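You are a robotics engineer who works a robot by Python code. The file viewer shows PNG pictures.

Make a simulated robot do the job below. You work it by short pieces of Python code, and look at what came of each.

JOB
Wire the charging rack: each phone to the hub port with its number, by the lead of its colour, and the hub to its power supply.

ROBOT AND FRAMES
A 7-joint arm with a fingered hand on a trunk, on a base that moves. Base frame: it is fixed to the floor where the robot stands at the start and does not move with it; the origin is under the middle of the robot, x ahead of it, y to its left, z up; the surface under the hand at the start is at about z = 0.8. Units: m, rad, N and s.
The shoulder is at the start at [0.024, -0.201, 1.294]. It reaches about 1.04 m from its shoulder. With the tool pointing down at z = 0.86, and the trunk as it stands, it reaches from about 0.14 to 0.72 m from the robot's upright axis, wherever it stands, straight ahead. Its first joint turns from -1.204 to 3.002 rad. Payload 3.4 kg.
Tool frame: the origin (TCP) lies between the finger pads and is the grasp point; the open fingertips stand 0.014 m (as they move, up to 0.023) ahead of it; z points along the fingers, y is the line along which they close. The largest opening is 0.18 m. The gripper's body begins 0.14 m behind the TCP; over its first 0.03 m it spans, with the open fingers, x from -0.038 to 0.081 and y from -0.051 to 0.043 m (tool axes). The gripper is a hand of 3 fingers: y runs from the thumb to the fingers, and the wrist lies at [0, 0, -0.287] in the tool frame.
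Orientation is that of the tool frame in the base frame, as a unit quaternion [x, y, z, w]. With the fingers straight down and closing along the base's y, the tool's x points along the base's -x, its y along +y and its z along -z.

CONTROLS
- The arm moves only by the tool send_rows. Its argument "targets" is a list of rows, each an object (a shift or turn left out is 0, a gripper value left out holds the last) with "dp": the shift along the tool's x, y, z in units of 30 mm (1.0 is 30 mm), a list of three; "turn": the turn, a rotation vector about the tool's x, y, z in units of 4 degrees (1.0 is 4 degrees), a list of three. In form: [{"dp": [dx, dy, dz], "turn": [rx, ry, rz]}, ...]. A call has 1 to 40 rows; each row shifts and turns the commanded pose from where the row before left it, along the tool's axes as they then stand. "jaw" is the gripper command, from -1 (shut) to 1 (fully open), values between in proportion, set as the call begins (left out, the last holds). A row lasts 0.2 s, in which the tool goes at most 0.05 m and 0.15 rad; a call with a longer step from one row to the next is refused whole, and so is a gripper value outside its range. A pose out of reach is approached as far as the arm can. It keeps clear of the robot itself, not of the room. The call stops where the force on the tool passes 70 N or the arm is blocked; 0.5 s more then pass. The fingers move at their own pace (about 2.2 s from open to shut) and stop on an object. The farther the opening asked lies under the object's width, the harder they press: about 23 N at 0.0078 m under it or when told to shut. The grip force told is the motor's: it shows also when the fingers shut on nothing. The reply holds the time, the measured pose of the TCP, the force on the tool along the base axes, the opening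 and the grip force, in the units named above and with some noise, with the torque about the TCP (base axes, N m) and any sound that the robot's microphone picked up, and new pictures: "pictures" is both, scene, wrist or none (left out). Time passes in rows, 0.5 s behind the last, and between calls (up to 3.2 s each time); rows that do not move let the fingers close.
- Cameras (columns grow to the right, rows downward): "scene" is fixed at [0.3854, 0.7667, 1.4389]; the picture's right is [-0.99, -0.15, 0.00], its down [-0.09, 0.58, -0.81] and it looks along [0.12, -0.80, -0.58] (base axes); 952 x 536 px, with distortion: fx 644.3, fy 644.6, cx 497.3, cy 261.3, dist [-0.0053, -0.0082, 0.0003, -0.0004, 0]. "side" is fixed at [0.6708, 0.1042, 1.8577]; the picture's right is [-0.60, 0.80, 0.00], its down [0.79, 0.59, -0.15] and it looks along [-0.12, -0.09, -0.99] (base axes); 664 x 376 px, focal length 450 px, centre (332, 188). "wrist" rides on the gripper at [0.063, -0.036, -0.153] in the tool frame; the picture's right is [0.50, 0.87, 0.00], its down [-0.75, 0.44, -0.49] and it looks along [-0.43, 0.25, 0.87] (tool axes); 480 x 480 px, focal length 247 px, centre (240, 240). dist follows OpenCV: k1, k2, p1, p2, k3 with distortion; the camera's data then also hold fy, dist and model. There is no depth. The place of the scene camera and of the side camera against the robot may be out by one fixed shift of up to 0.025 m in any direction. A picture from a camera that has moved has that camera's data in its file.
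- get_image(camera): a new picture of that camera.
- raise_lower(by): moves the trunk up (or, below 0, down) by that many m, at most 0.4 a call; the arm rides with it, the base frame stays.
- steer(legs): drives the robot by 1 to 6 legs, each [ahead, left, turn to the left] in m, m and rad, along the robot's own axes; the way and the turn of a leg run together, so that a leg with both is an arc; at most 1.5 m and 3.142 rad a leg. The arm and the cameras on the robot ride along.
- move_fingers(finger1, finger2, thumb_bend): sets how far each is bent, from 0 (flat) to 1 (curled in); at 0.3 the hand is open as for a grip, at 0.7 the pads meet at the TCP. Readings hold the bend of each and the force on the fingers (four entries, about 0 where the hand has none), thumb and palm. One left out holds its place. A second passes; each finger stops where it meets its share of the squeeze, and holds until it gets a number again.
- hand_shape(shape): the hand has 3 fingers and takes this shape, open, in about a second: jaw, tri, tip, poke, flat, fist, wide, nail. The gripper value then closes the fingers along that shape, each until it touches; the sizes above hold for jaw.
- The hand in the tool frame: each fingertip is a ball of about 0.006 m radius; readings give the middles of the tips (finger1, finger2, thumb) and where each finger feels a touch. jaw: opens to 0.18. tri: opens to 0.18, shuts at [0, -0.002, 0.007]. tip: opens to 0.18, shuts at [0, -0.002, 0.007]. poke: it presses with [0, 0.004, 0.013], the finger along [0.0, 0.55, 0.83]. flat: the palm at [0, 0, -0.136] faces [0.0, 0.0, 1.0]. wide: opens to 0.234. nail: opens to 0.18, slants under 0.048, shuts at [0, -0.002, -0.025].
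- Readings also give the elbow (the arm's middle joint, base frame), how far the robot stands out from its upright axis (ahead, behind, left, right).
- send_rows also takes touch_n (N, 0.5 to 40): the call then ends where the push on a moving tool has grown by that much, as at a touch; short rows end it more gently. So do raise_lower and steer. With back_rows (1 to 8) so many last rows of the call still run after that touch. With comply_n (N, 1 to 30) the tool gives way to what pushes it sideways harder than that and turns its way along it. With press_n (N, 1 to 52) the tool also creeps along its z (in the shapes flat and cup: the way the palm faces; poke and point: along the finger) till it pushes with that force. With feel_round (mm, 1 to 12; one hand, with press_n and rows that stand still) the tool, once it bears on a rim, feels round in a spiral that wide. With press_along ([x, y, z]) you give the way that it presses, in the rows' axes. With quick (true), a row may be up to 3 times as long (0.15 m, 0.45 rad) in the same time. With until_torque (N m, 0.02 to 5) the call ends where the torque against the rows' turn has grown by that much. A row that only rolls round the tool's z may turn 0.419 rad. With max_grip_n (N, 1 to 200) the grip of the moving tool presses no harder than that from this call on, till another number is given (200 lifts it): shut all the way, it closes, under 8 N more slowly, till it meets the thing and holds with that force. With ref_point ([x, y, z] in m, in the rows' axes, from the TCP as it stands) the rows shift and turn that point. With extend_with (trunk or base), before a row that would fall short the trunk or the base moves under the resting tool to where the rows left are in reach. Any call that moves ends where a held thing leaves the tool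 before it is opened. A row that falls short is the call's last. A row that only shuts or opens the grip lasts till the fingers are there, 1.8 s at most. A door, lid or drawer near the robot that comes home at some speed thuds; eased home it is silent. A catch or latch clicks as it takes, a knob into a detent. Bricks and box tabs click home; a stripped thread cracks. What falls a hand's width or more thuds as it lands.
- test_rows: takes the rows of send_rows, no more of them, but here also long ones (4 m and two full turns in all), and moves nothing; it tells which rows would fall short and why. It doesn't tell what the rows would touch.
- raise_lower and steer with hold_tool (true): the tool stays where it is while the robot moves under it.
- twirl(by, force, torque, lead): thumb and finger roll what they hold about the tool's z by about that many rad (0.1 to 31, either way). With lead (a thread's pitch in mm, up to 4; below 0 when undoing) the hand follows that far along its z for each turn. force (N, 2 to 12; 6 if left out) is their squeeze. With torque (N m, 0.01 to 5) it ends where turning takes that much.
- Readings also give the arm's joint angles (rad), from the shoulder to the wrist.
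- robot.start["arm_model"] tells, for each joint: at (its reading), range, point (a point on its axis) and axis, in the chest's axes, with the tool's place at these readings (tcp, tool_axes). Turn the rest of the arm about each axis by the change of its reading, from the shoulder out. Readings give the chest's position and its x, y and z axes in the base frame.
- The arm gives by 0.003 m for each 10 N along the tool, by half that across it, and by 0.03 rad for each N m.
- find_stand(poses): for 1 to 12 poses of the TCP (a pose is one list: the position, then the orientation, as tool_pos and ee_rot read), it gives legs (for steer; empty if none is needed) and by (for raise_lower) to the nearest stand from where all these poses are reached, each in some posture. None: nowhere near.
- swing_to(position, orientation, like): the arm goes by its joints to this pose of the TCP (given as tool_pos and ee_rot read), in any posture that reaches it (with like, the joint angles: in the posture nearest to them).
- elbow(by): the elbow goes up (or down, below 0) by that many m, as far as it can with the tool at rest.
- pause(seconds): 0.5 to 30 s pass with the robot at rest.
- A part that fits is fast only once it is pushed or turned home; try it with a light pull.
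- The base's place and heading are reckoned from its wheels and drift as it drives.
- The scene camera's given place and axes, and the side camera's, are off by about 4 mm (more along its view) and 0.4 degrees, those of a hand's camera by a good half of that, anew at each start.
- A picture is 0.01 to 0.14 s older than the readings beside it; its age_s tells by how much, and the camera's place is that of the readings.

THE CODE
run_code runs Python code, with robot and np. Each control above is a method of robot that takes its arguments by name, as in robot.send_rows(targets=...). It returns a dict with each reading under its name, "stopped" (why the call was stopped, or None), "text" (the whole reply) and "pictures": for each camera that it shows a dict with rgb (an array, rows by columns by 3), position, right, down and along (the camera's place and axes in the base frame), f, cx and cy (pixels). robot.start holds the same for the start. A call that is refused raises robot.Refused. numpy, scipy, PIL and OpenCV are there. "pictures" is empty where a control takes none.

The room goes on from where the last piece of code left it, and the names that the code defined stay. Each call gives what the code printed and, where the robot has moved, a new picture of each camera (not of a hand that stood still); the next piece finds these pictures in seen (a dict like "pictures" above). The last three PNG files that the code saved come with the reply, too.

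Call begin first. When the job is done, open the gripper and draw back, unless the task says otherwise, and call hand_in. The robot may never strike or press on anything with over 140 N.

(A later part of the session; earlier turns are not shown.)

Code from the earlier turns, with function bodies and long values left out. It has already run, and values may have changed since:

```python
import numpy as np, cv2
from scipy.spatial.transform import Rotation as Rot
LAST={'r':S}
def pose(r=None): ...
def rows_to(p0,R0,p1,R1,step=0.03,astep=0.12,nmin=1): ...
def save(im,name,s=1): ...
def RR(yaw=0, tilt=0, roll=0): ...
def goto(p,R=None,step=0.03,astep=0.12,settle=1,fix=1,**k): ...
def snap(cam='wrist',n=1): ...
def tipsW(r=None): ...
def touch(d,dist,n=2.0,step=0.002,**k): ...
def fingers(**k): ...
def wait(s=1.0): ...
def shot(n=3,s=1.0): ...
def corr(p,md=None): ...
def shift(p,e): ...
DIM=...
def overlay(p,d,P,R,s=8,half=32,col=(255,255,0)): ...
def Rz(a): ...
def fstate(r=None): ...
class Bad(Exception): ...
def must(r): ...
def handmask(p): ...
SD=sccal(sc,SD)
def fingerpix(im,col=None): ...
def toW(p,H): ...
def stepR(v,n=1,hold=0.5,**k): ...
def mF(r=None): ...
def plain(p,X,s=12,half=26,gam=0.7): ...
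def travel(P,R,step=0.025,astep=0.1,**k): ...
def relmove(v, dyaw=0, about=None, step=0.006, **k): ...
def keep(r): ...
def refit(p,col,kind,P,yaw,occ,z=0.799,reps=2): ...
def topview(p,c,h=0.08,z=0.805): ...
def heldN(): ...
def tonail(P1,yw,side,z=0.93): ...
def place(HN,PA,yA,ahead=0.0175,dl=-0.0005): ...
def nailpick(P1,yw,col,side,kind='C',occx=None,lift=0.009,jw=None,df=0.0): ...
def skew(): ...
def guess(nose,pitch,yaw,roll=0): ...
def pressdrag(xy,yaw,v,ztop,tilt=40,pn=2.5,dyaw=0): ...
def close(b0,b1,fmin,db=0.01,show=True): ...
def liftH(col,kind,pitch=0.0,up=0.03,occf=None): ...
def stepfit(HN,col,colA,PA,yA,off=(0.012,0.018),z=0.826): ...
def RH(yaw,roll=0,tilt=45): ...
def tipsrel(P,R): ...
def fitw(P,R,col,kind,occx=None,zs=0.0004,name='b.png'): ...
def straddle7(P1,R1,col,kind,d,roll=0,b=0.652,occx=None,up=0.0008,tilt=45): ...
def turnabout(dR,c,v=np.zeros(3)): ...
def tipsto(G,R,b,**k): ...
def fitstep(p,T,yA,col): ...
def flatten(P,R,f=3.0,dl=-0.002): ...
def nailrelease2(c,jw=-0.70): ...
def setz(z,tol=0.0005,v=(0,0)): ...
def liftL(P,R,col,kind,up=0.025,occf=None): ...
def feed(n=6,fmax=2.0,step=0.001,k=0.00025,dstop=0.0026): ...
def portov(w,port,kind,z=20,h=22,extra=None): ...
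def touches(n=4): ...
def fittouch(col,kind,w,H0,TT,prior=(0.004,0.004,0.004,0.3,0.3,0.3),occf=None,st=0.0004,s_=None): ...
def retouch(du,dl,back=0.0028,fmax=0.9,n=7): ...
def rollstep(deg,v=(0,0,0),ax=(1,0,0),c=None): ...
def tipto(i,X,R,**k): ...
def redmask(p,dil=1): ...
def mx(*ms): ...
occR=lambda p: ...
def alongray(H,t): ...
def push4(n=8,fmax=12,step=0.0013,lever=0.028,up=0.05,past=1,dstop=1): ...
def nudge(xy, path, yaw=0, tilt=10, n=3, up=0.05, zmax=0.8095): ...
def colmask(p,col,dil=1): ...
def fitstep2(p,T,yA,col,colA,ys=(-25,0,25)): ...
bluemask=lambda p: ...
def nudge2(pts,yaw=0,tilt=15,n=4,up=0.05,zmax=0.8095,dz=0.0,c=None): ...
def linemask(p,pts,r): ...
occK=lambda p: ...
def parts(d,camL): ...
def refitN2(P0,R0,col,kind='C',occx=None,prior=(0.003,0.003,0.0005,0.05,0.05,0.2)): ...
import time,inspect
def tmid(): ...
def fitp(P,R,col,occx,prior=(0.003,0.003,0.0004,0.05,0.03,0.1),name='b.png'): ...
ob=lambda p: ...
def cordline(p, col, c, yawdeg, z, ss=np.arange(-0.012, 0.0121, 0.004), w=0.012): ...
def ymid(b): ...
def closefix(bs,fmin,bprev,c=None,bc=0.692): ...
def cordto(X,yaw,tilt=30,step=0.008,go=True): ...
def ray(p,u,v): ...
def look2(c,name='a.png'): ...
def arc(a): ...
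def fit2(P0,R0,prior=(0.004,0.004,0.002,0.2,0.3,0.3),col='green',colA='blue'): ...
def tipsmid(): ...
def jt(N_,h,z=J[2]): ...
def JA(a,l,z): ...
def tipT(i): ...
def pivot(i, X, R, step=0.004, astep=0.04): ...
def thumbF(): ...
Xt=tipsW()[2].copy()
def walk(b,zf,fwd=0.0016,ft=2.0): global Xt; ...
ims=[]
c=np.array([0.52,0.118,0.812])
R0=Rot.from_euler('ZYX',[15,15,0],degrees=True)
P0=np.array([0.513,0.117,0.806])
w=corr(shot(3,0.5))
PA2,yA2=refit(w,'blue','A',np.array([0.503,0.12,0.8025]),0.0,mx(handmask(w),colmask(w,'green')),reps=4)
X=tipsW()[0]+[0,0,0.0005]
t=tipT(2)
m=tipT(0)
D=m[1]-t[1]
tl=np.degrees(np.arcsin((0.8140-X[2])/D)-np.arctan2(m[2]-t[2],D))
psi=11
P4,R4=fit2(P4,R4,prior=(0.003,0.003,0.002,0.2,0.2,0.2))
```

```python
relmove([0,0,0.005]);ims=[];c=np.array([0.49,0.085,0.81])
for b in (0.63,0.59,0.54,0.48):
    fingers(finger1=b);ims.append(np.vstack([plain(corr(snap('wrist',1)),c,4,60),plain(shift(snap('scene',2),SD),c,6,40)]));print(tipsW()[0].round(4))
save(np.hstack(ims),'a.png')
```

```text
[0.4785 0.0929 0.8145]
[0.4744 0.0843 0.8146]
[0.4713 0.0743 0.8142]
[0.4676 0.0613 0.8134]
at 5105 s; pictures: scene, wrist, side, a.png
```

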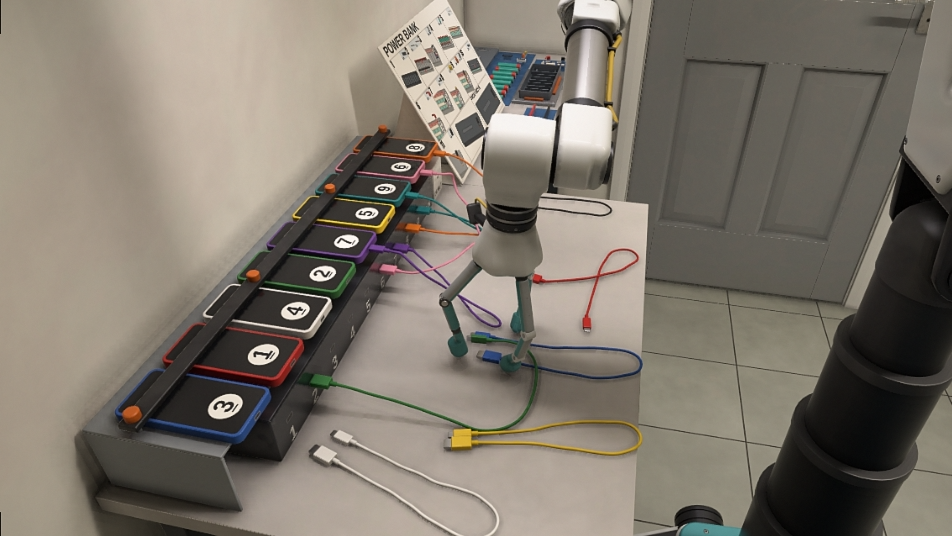

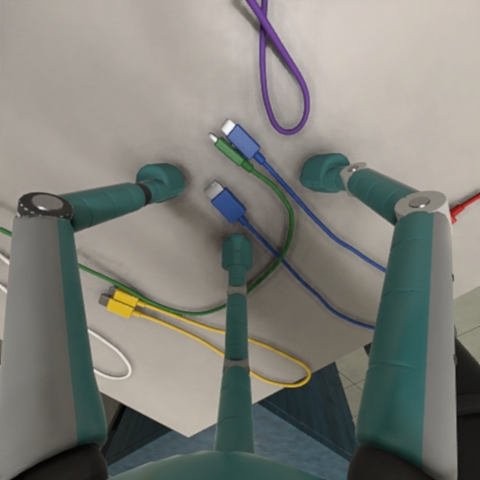

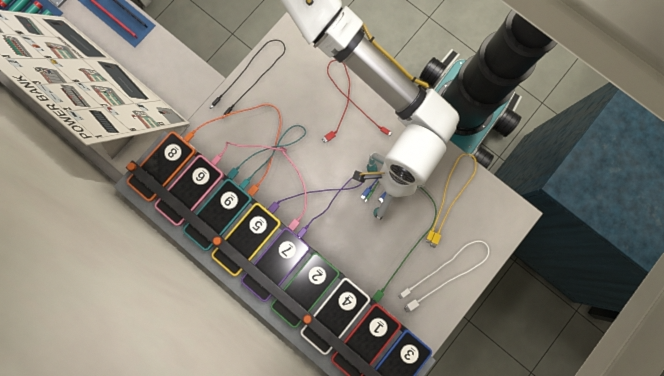

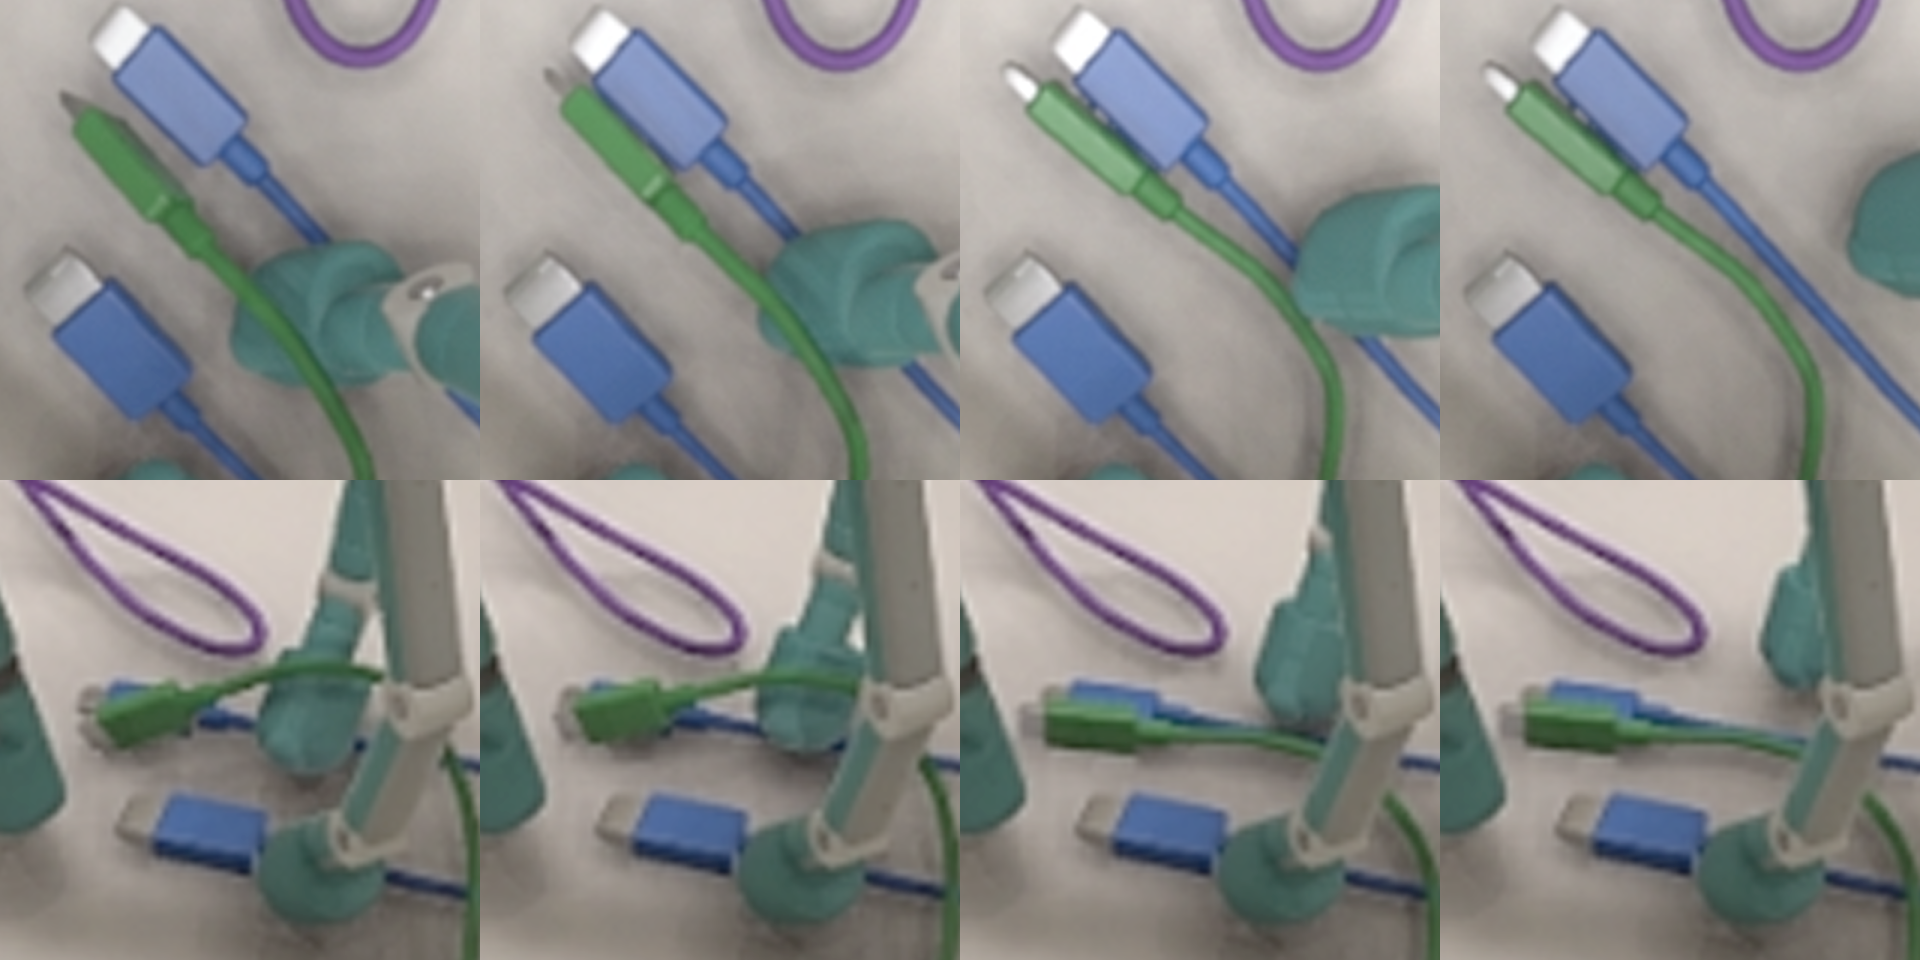

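```python
relmove([0,0,0.02],step=0.004);relmove([-0.01,0,0.04],step=0.01)
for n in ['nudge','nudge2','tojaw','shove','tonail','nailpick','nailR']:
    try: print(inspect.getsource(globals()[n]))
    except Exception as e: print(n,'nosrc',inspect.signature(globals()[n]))
for i in range(2): fingers(finger1=0.3,finger2=0.3,thumb_bend=0.3)
q=corr(shot(3,0.6)); save(np.hstack([topview(q,(0.48,0.10),0.16,0.803),plain(shift(snap('scene',4),SD),np.array([0.49,0.09,0.805]),8,40)]),'a.png')
```

```text
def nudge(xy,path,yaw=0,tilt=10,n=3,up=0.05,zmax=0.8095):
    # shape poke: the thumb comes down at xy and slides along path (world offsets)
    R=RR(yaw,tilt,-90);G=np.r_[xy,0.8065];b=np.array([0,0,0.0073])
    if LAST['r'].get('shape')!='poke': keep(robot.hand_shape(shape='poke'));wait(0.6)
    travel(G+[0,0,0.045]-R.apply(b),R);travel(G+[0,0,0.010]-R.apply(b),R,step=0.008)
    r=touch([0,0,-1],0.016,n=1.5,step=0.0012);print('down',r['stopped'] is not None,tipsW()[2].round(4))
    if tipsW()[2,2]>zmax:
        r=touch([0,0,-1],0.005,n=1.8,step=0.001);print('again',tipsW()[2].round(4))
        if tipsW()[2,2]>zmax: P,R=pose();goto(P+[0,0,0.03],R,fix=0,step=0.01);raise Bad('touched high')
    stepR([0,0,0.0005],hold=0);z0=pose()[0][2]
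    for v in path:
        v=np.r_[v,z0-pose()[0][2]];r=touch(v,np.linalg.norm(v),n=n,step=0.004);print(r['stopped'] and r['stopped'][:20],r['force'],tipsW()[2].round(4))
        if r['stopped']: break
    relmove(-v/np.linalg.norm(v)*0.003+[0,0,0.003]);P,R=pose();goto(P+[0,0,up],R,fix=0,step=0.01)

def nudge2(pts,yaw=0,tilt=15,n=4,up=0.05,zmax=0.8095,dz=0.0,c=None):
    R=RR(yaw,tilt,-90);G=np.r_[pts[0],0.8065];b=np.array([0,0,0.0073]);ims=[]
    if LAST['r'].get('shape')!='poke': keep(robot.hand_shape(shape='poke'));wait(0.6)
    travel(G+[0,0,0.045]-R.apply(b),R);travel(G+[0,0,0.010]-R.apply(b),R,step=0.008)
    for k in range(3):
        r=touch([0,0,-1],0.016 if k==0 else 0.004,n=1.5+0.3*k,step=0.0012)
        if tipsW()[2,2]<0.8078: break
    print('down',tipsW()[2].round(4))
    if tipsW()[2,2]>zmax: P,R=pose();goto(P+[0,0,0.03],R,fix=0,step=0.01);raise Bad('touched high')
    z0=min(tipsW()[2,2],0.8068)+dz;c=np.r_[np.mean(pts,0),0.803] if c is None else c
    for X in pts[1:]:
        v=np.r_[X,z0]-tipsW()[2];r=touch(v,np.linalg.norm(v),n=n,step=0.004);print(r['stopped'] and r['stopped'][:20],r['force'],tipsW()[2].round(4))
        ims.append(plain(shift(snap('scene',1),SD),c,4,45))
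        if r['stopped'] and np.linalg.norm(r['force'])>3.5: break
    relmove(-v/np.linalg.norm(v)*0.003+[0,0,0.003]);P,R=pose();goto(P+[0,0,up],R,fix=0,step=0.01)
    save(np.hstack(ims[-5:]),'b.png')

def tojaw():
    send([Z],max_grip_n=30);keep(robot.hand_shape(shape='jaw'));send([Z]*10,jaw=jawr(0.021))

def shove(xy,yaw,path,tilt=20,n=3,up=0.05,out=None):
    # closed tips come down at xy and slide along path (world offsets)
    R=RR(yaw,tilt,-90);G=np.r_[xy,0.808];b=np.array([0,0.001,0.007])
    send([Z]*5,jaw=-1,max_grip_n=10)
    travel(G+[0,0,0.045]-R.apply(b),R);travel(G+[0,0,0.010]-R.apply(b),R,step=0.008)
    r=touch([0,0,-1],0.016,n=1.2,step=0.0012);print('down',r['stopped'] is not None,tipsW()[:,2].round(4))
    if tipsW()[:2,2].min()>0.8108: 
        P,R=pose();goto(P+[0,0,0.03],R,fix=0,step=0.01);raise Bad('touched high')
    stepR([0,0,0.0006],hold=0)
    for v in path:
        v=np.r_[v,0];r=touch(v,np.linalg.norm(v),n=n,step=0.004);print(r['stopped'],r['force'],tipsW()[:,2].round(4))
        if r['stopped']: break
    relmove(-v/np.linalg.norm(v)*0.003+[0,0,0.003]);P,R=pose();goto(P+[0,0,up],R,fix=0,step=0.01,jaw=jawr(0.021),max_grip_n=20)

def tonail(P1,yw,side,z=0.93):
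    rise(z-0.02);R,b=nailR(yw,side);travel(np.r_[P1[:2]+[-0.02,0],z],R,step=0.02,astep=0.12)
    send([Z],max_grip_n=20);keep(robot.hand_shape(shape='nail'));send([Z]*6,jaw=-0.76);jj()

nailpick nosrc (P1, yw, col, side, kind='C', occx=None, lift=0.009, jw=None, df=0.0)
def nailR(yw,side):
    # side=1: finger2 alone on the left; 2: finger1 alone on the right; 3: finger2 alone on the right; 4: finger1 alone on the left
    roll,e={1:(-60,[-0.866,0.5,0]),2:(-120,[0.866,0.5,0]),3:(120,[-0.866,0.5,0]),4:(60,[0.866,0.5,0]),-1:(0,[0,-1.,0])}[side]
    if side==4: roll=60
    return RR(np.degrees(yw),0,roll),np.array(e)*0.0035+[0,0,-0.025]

at 5110 s; pictures: scene, wrist, side, a.png
```

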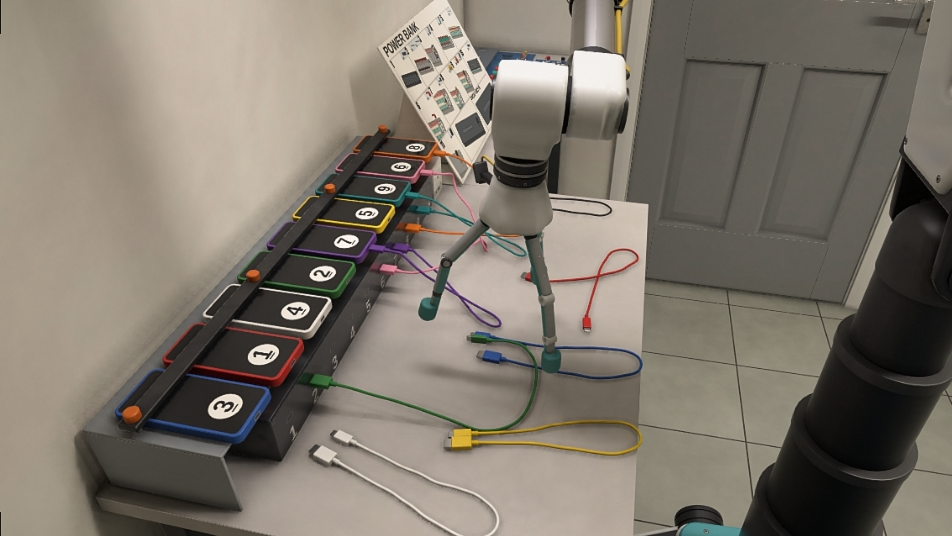

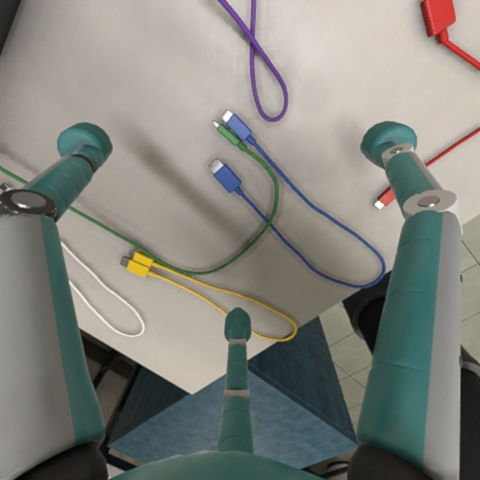

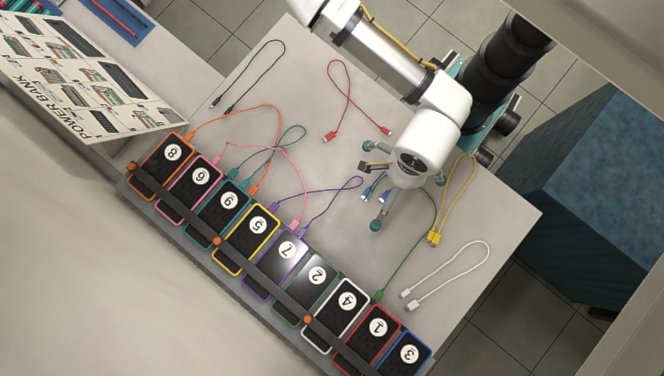

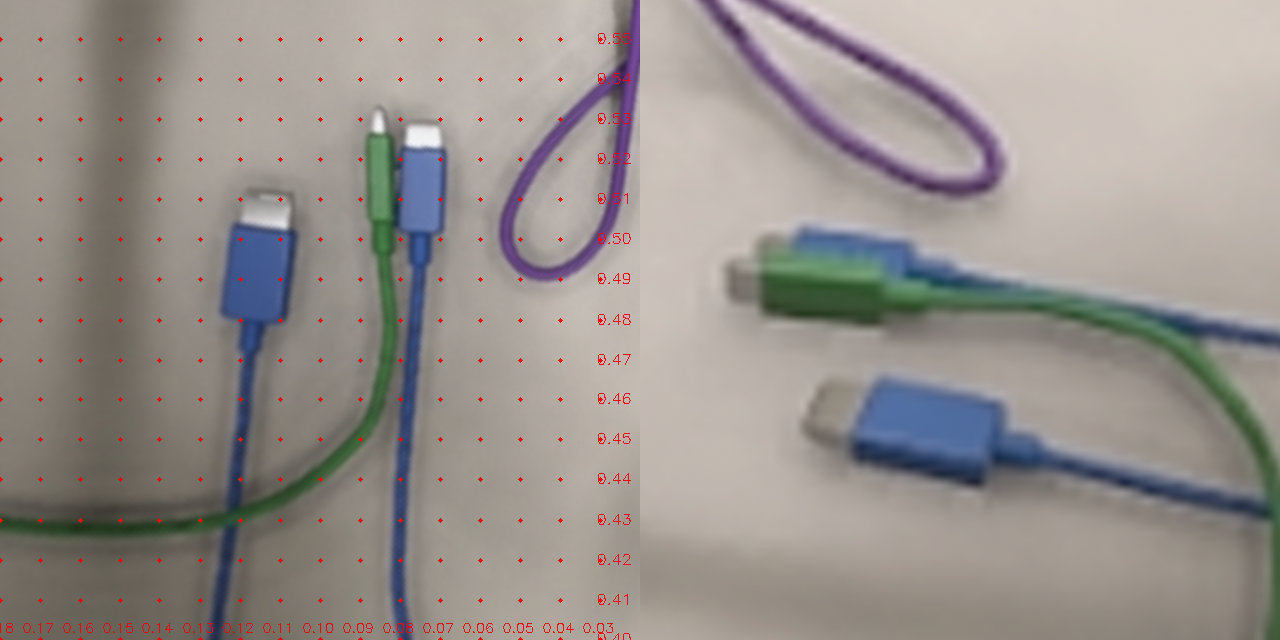

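```python
def drag(pts,yaw=0,tilt=12,zmax=0.8125,pn=1.5,up=0.04,c=None):
    R=RR(yaw,tilt,-90);G=np.r_[pts[0],0.8065];b=np.array([0,0,0.0073]);ims=[]
    if LAST['r'].get('shape')!='poke': keep(robot.hand_shape(shape='poke'));wait(0.6)
    travel(G+[0,0,0.045]-R.apply(b),R);must(goto(G+[0,0,0.014]-R.apply(b),R,fix=1,step=0.008))
    r=touch([0,0,-1],0.02,n=1.2,step=0.0012);print('down',r['stopped'] is not None,tipsW()[2].round(4),r['finger forces'])
    if tipsW()[2,2]>zmax: P,R=pose();goto(P+[0,0,0.03],R,fix=0,step=0.01);raise Bad('touched high')
    c=np.r_[np.mean(pts,0),0.803] if c is None else c
    for X in pts[1:]:
        v=np.r_[np.array(X)-tipsW()[2,:2],0];P,R=pose();r=keep(robot.send_rows(targets=rows_to(P,R,P+v,R,0.004),press_n=pn,press_along=list(map(float,R.inv().apply([0,0,-1])))));print(r['stopped'],r['force'],tipsW()[2].round(4),r['finger forces'][4])
        ims.append(plain(shift(snap('scene',1),SD),c,4,70))
    P,R=pose();goto(P+[0,0,0.008],R,fix=0,step=0.003);P,R=pose();goto(P+[0,0,up],R,fix=0,step=0.01)
    save(np.hstack(ims[-3:]),'b.png')
drag([(0.422,0.080),(0.398,0.06),(0.372,0.06)],c=np.array([0.45,0.08,0.803]))
relmove([0.05,0.06,0.03],step=0.012);q=corr(shot(3,0.6));save(topview(q,(0.48,0.09),0.16,0.803),'a.png')
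```

```text
down True [0.4216 0.0776 0.8096] [0.1, 0.1, 0.0, 0.1, 0.1, 0.0]
None [-0.6, 1.8, 0.3] [0.3987 0.0613 0.8096] 0.0
None [1.2, -0.7, 0.5] [0.372  0.0587 0.81  ] 0.0
at 5127 s; pictures: scene, wrist, side, b.png, a.png
```

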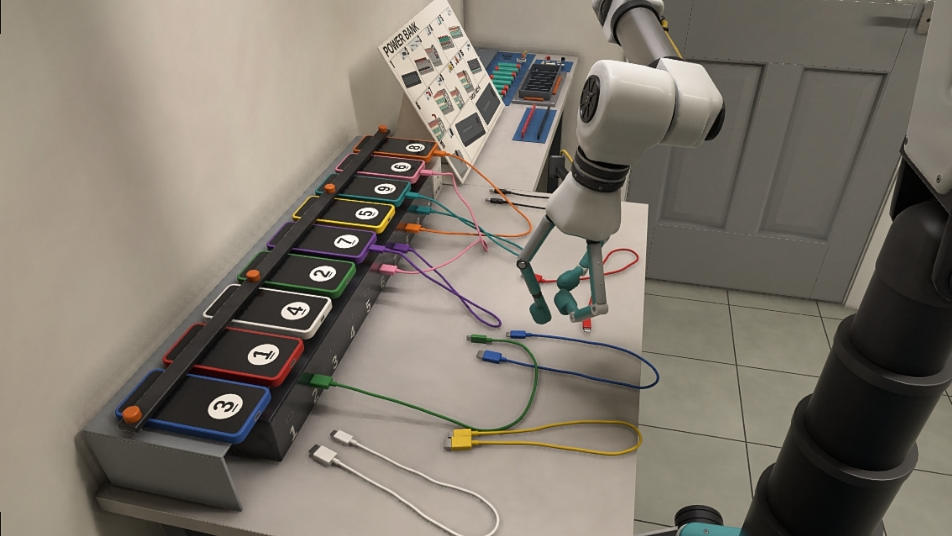

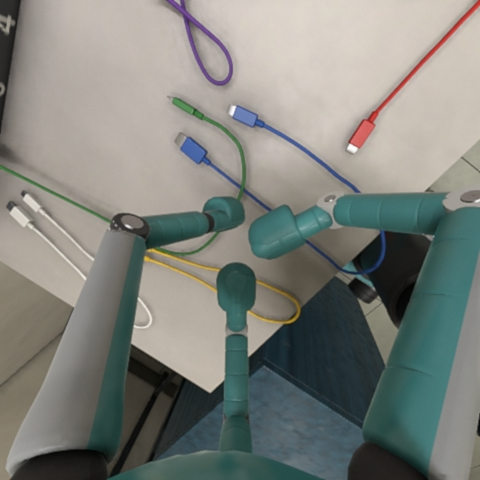

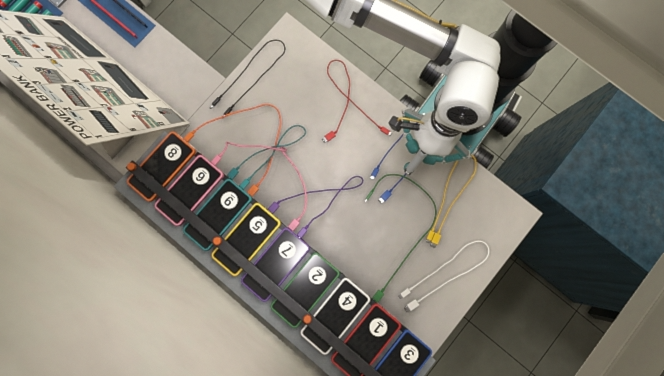

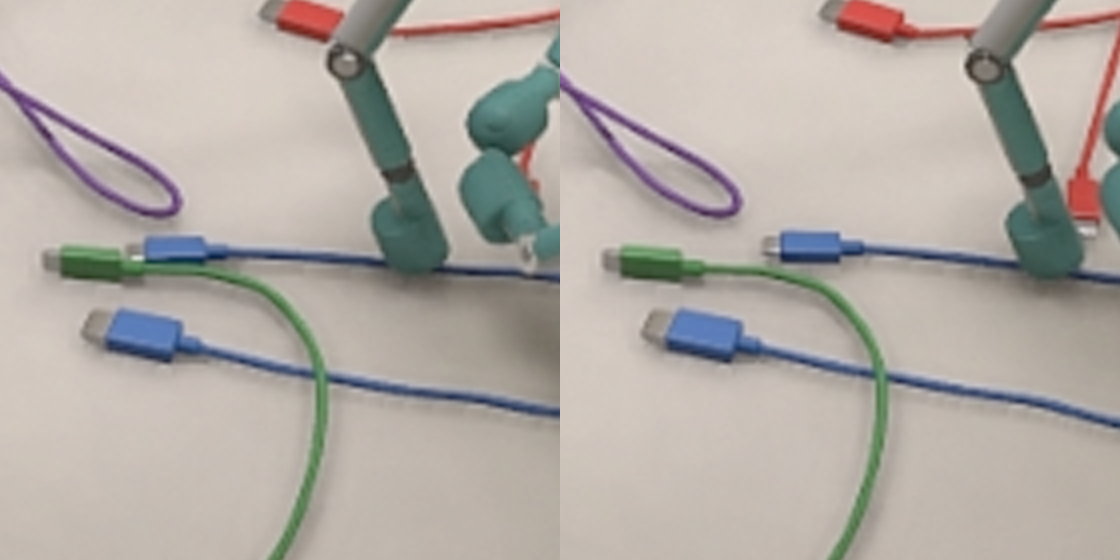

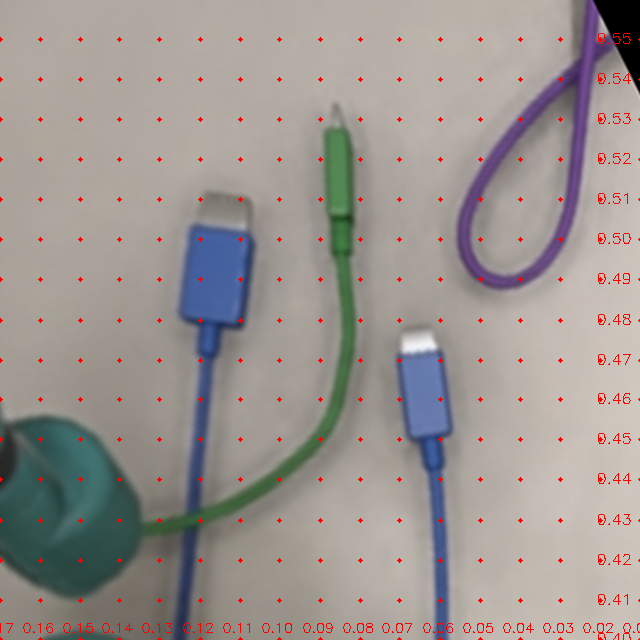

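```python
drag([(0.492,0.1155),(0.484,0.131)],zmax=0.8155,c=np.array([0.5,0.1,0.803]))
R=RR(0,12,-90);b=np.array([0,0,0.0073]);G=np.array([0.5165,0.067,0.8125])
travel(G+[0,0,0.035]-R.apply(b),R);must(goto(G-R.apply(b),R,fix=1,step=0.005));print(tipsW()[2].round(4))
ims=[]
for k in range(3):
    relmove([0,0.0055,0],step=0.002);ims.append(plain(shift(snap('scene',2),SD),np.array([0.51,0.09,0.805]),8,35))
print(tipsW()[2].round(4));relmove([0,-0.004,0.004]);relmove([-0.06,0.05,0.06],step=0.012);save(np.hstack(ims),'b.png')
q=corr(shot(3,0.6));save(topview(q,(0.49,0.095),0.12,0.803),'a.png')
```

```text
down True [0.4919 0.1165 0.8148] [0.1, 0.1, 0.0, 0.0, 1.9, 0.0]
None [0.2, 0.5, -0.1] [0.4844 0.1319 0.8133] 0.0
[0.5169 0.0672 0.8133]
[0.5173 0.0842 0.8137]
at 5146 s; pictures: scene, wrist, side, b.png, a.png
```

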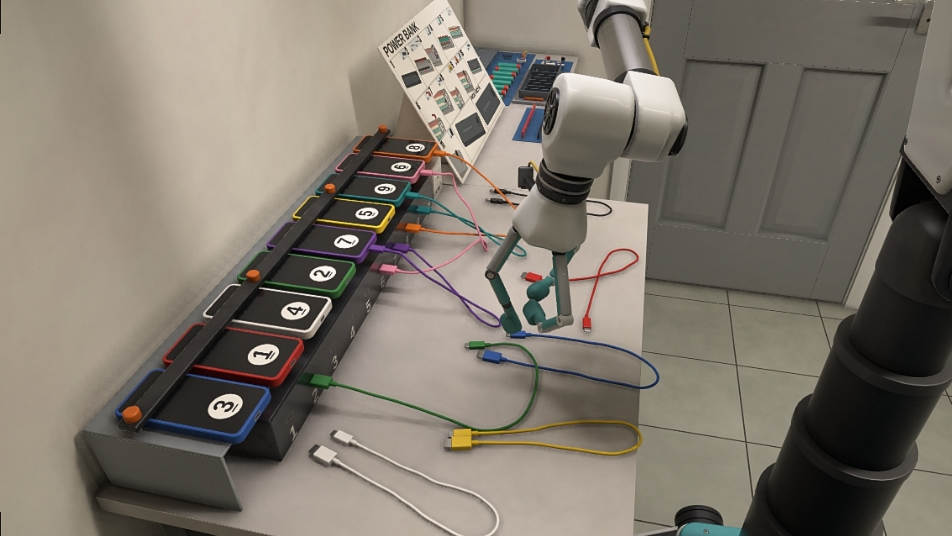

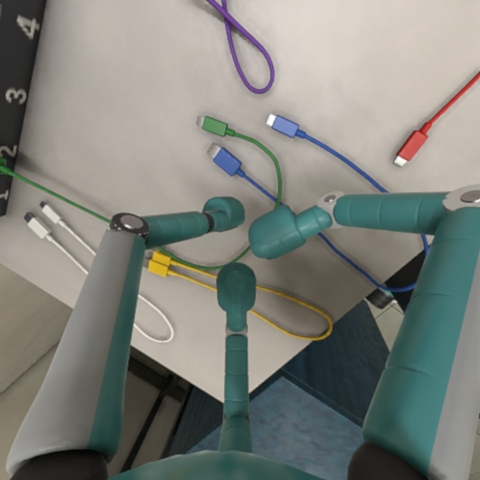

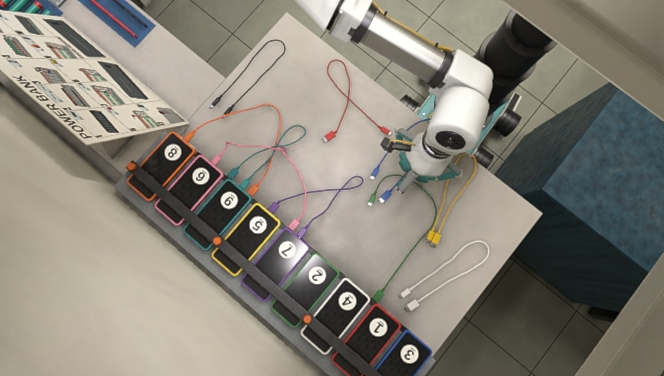

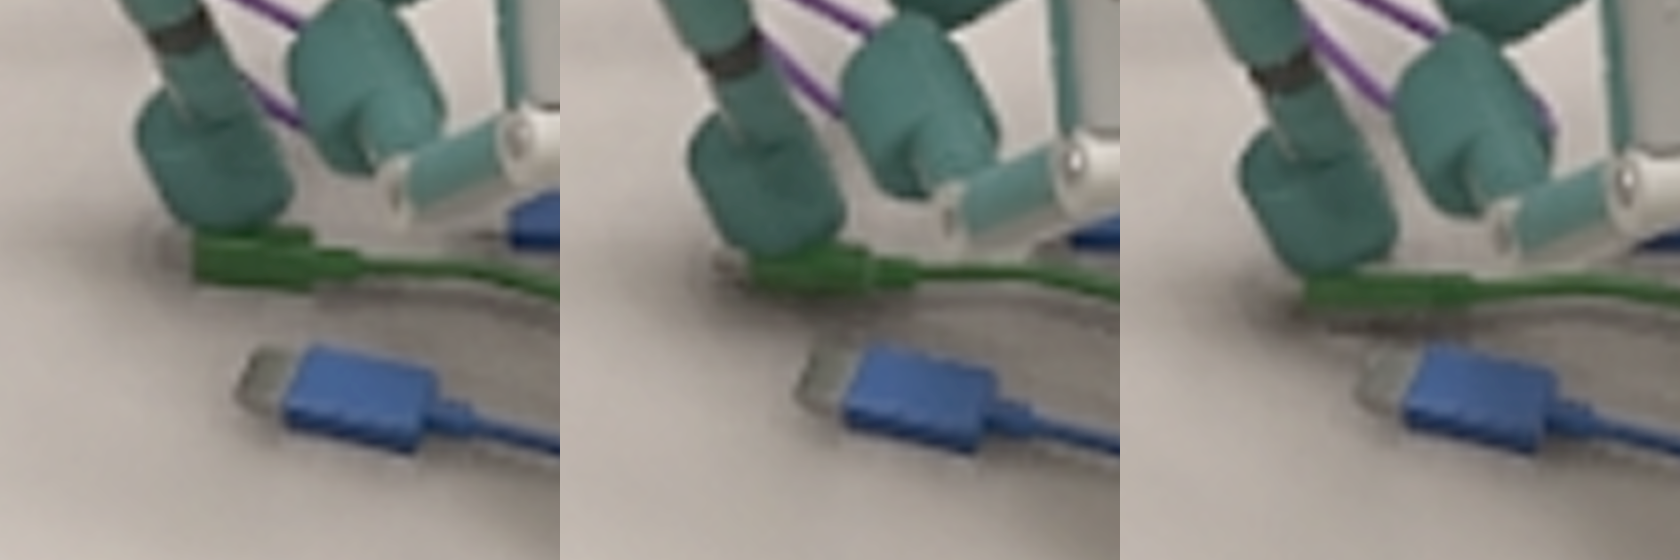

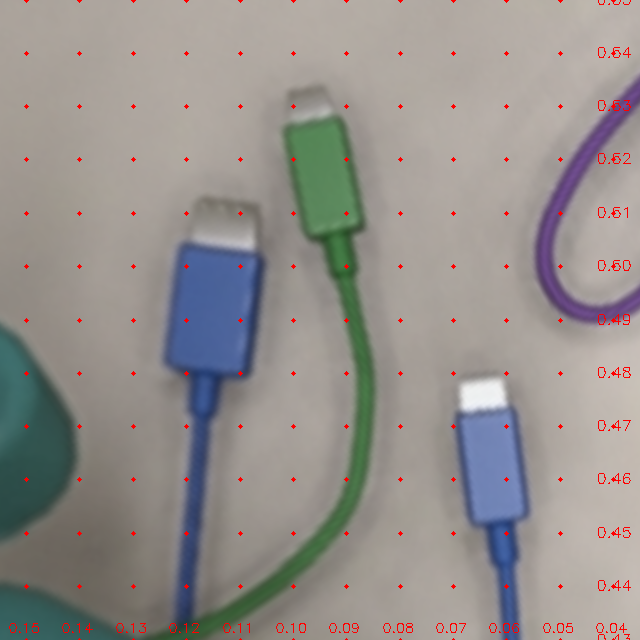

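```python
drag([(0.400,0.1245),(0.378,0.133)],c=np.array([0.47,0.11,0.803]))
relmove([0.06,0.02,0.03],step=0.012);q=corr(shot(3,0.6));save(topview(q,(0.49,0.10),0.12,0.803),'a.png')
DIM['C']['Lc']=0.002
PC,yC=refit(q,'green','C',np.array([0.527,0.0962,0.8022]),np.radians(10),mx(fingerpix(q['rgb']),colmask(q,'blue')),reps=3)
PA,yA=refit(q,'blue','A',np.array([0.483,0.116,0.8025]),np.radians(-10),mx(fingerpix(q['rgb']),colmask(q,'green')),reps=4)
```

```text
down True [0.3976 0.1238 0.809 ] [0.1, 0.0, 0.0, 0.0, 0.1, 0.0]
None [2.4, -0.6, 2.1] [0.3794 0.1319 0.8106] 0.0
refit green C [0.5264 0.0976] 11.4 rms 4.1
refit blue A [0.4863 0.1181] -6.8 rms 3.6
at 5158 s; pictures: scene, wrist, side, b.png, a.png
```

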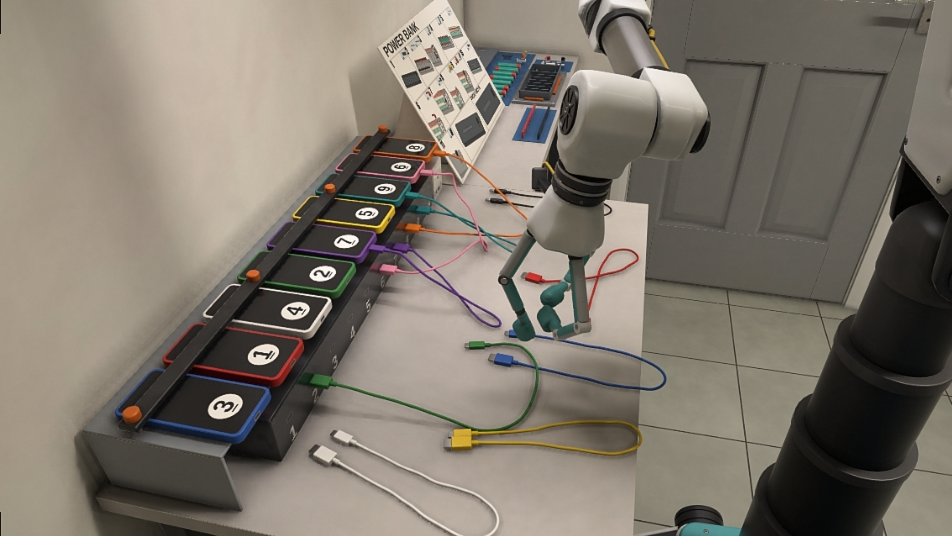

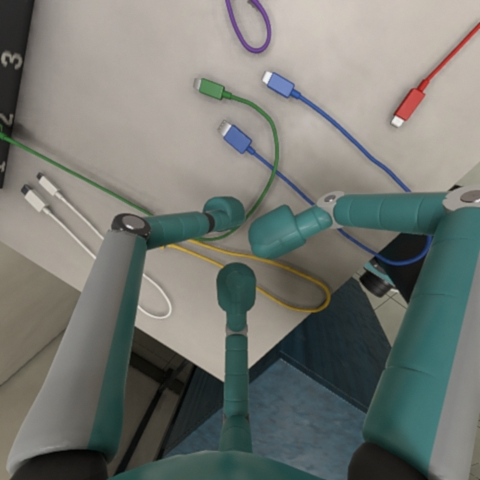

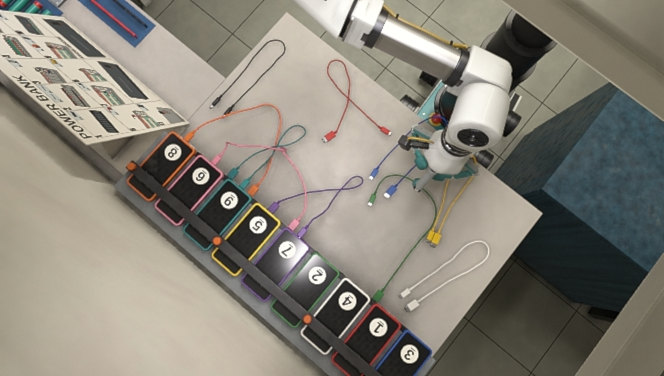

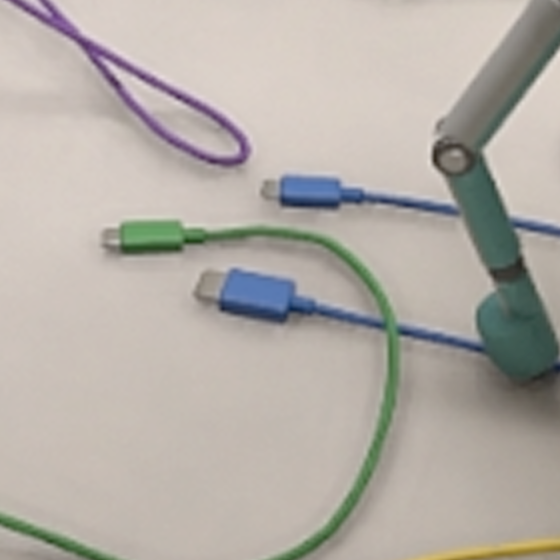

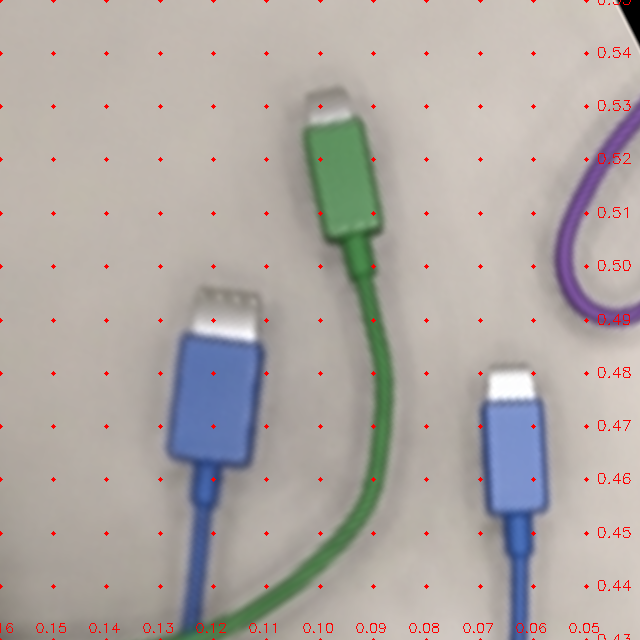

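```python
EC=(PC.copy(),yC)
tonail(PC,yC,1)
HN=nailpick(PC+Rz(yC).apply([-0.001,0,0]),yC,'green',1,occx=ob)
```

```text
q [1.3, 0.6, -1.69, 2.02, 1.24, -1.43, -1.37] elbow [0.37, -0.24, 1.28]
refit green C [0.5274 0.0978] 11.8 rms 1.9
recheck [ 1.9 -0.1  0. ]
down True [0.8077 0.8082 0.8082]
tips [[14.7, 8.5, -24.7], [-15.4, 9.0, -25.4], [0.2, -15.6, -25.1]] f 0.0 0.4 4.5 g 0.0 w 0.0218 F [0.08, -0.15, 3.11] z 0.7818
tips [[11.4, 5.9, -25.5], [-12.8, 7.1, -25.2], [-0.1, -12.3, -26.5]] f 4.4 6.6 3.7 g 4.9 w 0.0156 F [-0.21, -0.41, 5.25] z 0.7812
tips [[11.5, 7.2, -26.5], [-12.8, 7.1, -25.2], [-0.2, -13.3, -25.2]] f 2.7 3.6 1.2 g 3.3 w 0.0155 F [-0.24, 0.0, 0.07] z 0.7874
[[0.0072, 0.0062, -0.0248], [-0.0093, 0.0046, -0.025], [-0.0041, -0.0098, -0.024]]
pose [0.5257 0.1007 0.8094] yaw,pitch(down),roll [12.9  0.3 -0.2] rms 4.5
at 5180 s; pictures: scene, wrist, side, a.png
```

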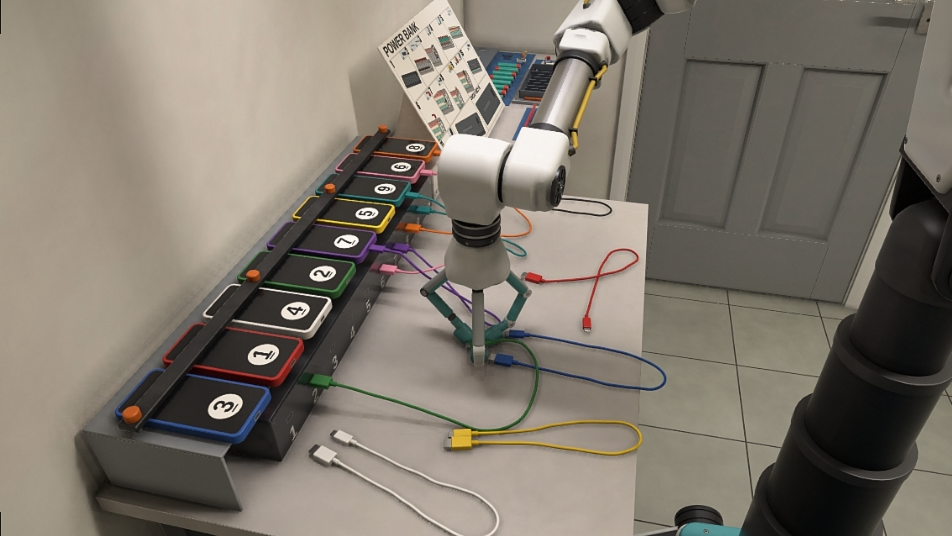

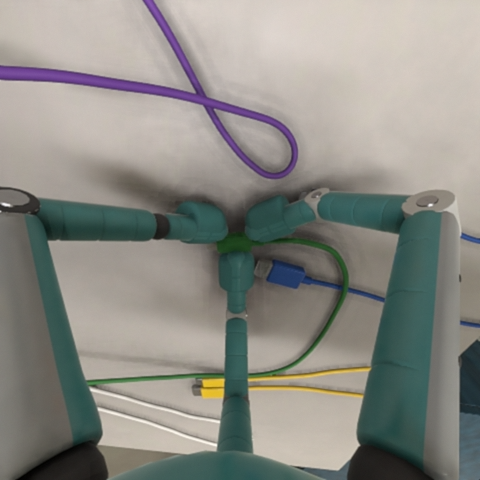

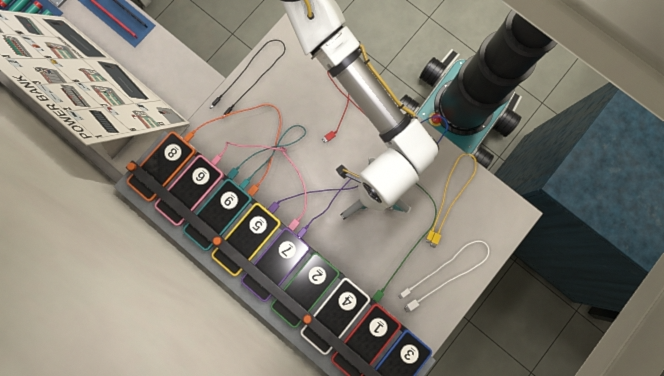

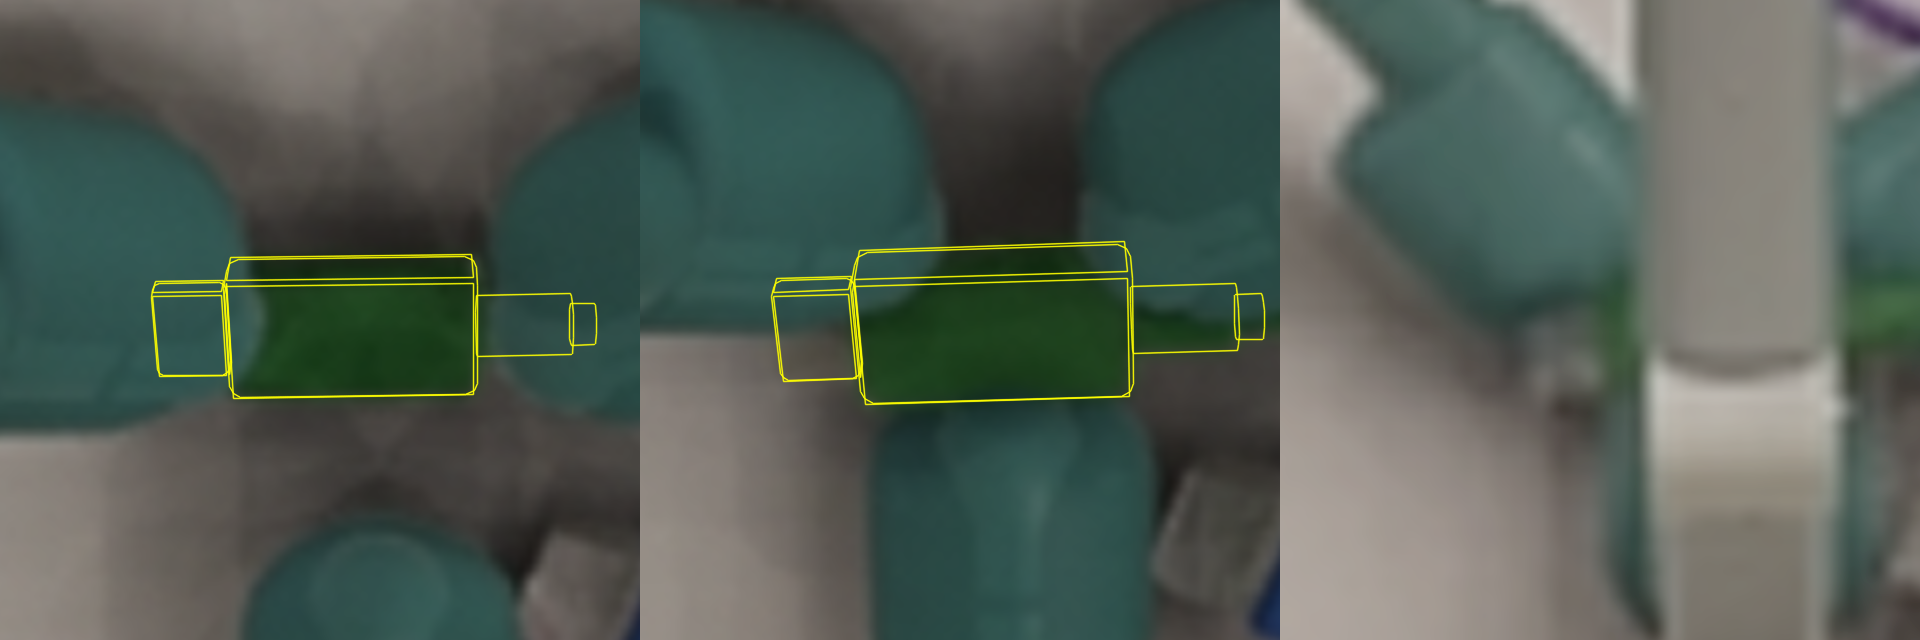

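```python
relmove([0,0,0.014]);heldN()
q=corr(shot(2,0.5));PA,yA=refit(q,'blue','A',PA,yA,mx(fingerpix(q['rgb']),colmask(q,'green')),reps=3)
T=place(HN,PA,yA,ahead=-0.007,dl=0)
r=touch([0,0,-1],0.012,n=1.5,step=0.0008);print('on step',r['stopped'] is not None,tipsW()[:,2].round(4));fstate()
stepR([0,0,-0.0006]);F=mF(wait(0.5));print(F)
q=corr(shot(2,0.5));P0,R0=toW(q,HN);print(P0.round(4));ims=[plain(q,P0-[0.012,0,0],6,50)]
tgt=np.array([0.526,0.092,P0[2]]);v=tgt-P0
for k in range(2):
    P,R=pose();dR=Rz(np.radians(4));c0=P0+v*k/2
    r=keep(robot.send_rows(targets=rows_to(P,R,c0+dR.apply(P-c0)+v/2,dR*R,0.003),press_n=3.0));print(r['stopped']);fstate()
    q=corr(shot(2,0.5));ims.append(plain(q,toW(q,HN)[0]-[0.012,0,0],6,50))
save(np.hstack(ims),'a.png');print(toW(q,HN)[0].round(4))
```

```text
refit blue A [0.4857 0.1177] -6.4 rms 2.9
tips [[12.3, 6.5, -24.9], [-12.3, 6.3, -24.9], [0.6, -12.8, -26.3]] f 2.9 4.2 1.6 g 3.6 w 0.0157 F [0.5, 0.7, -0.1] z 0.7954
off [ 1.4 -1.4  0. ]
on step True [0.8167 0.8149 0.8152]
tips [[11.5, 6.7, -26.6], [-12.3, 6.3, -24.9], [0.4, -12.5, -25.1]] f 3.2 4.0 3.2 g 4.5 w 0.015 F [0.3, 0.2, 1.6] z 0.7901
[-0.0321 -0.142   1.7   ]
[0.4789 0.1196 0.8118]
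None
tips [[12.2, 6.6, -25.7], [-13.0, 7.6, -24.5], [-0.5, -12.6, -26.4]] f 3.9 5.4 1.9 g 4.9 w 0.0156 F [-0.4, 0.0, 2.6] z 0.7885
None
tips [[11.3, 7.3, -25.1], [-12.3, 7.1, -24.8], [-0.5, -12.6, -26.4]] f 3.2 4.5 2.3 g 5.0 w 0.0151 F [0.0, -1.3, 1.8] z 0.7812
[0.5275 0.0914 0.8028]
at 5196 s; pictures: scene, wrist, side, a.png
```

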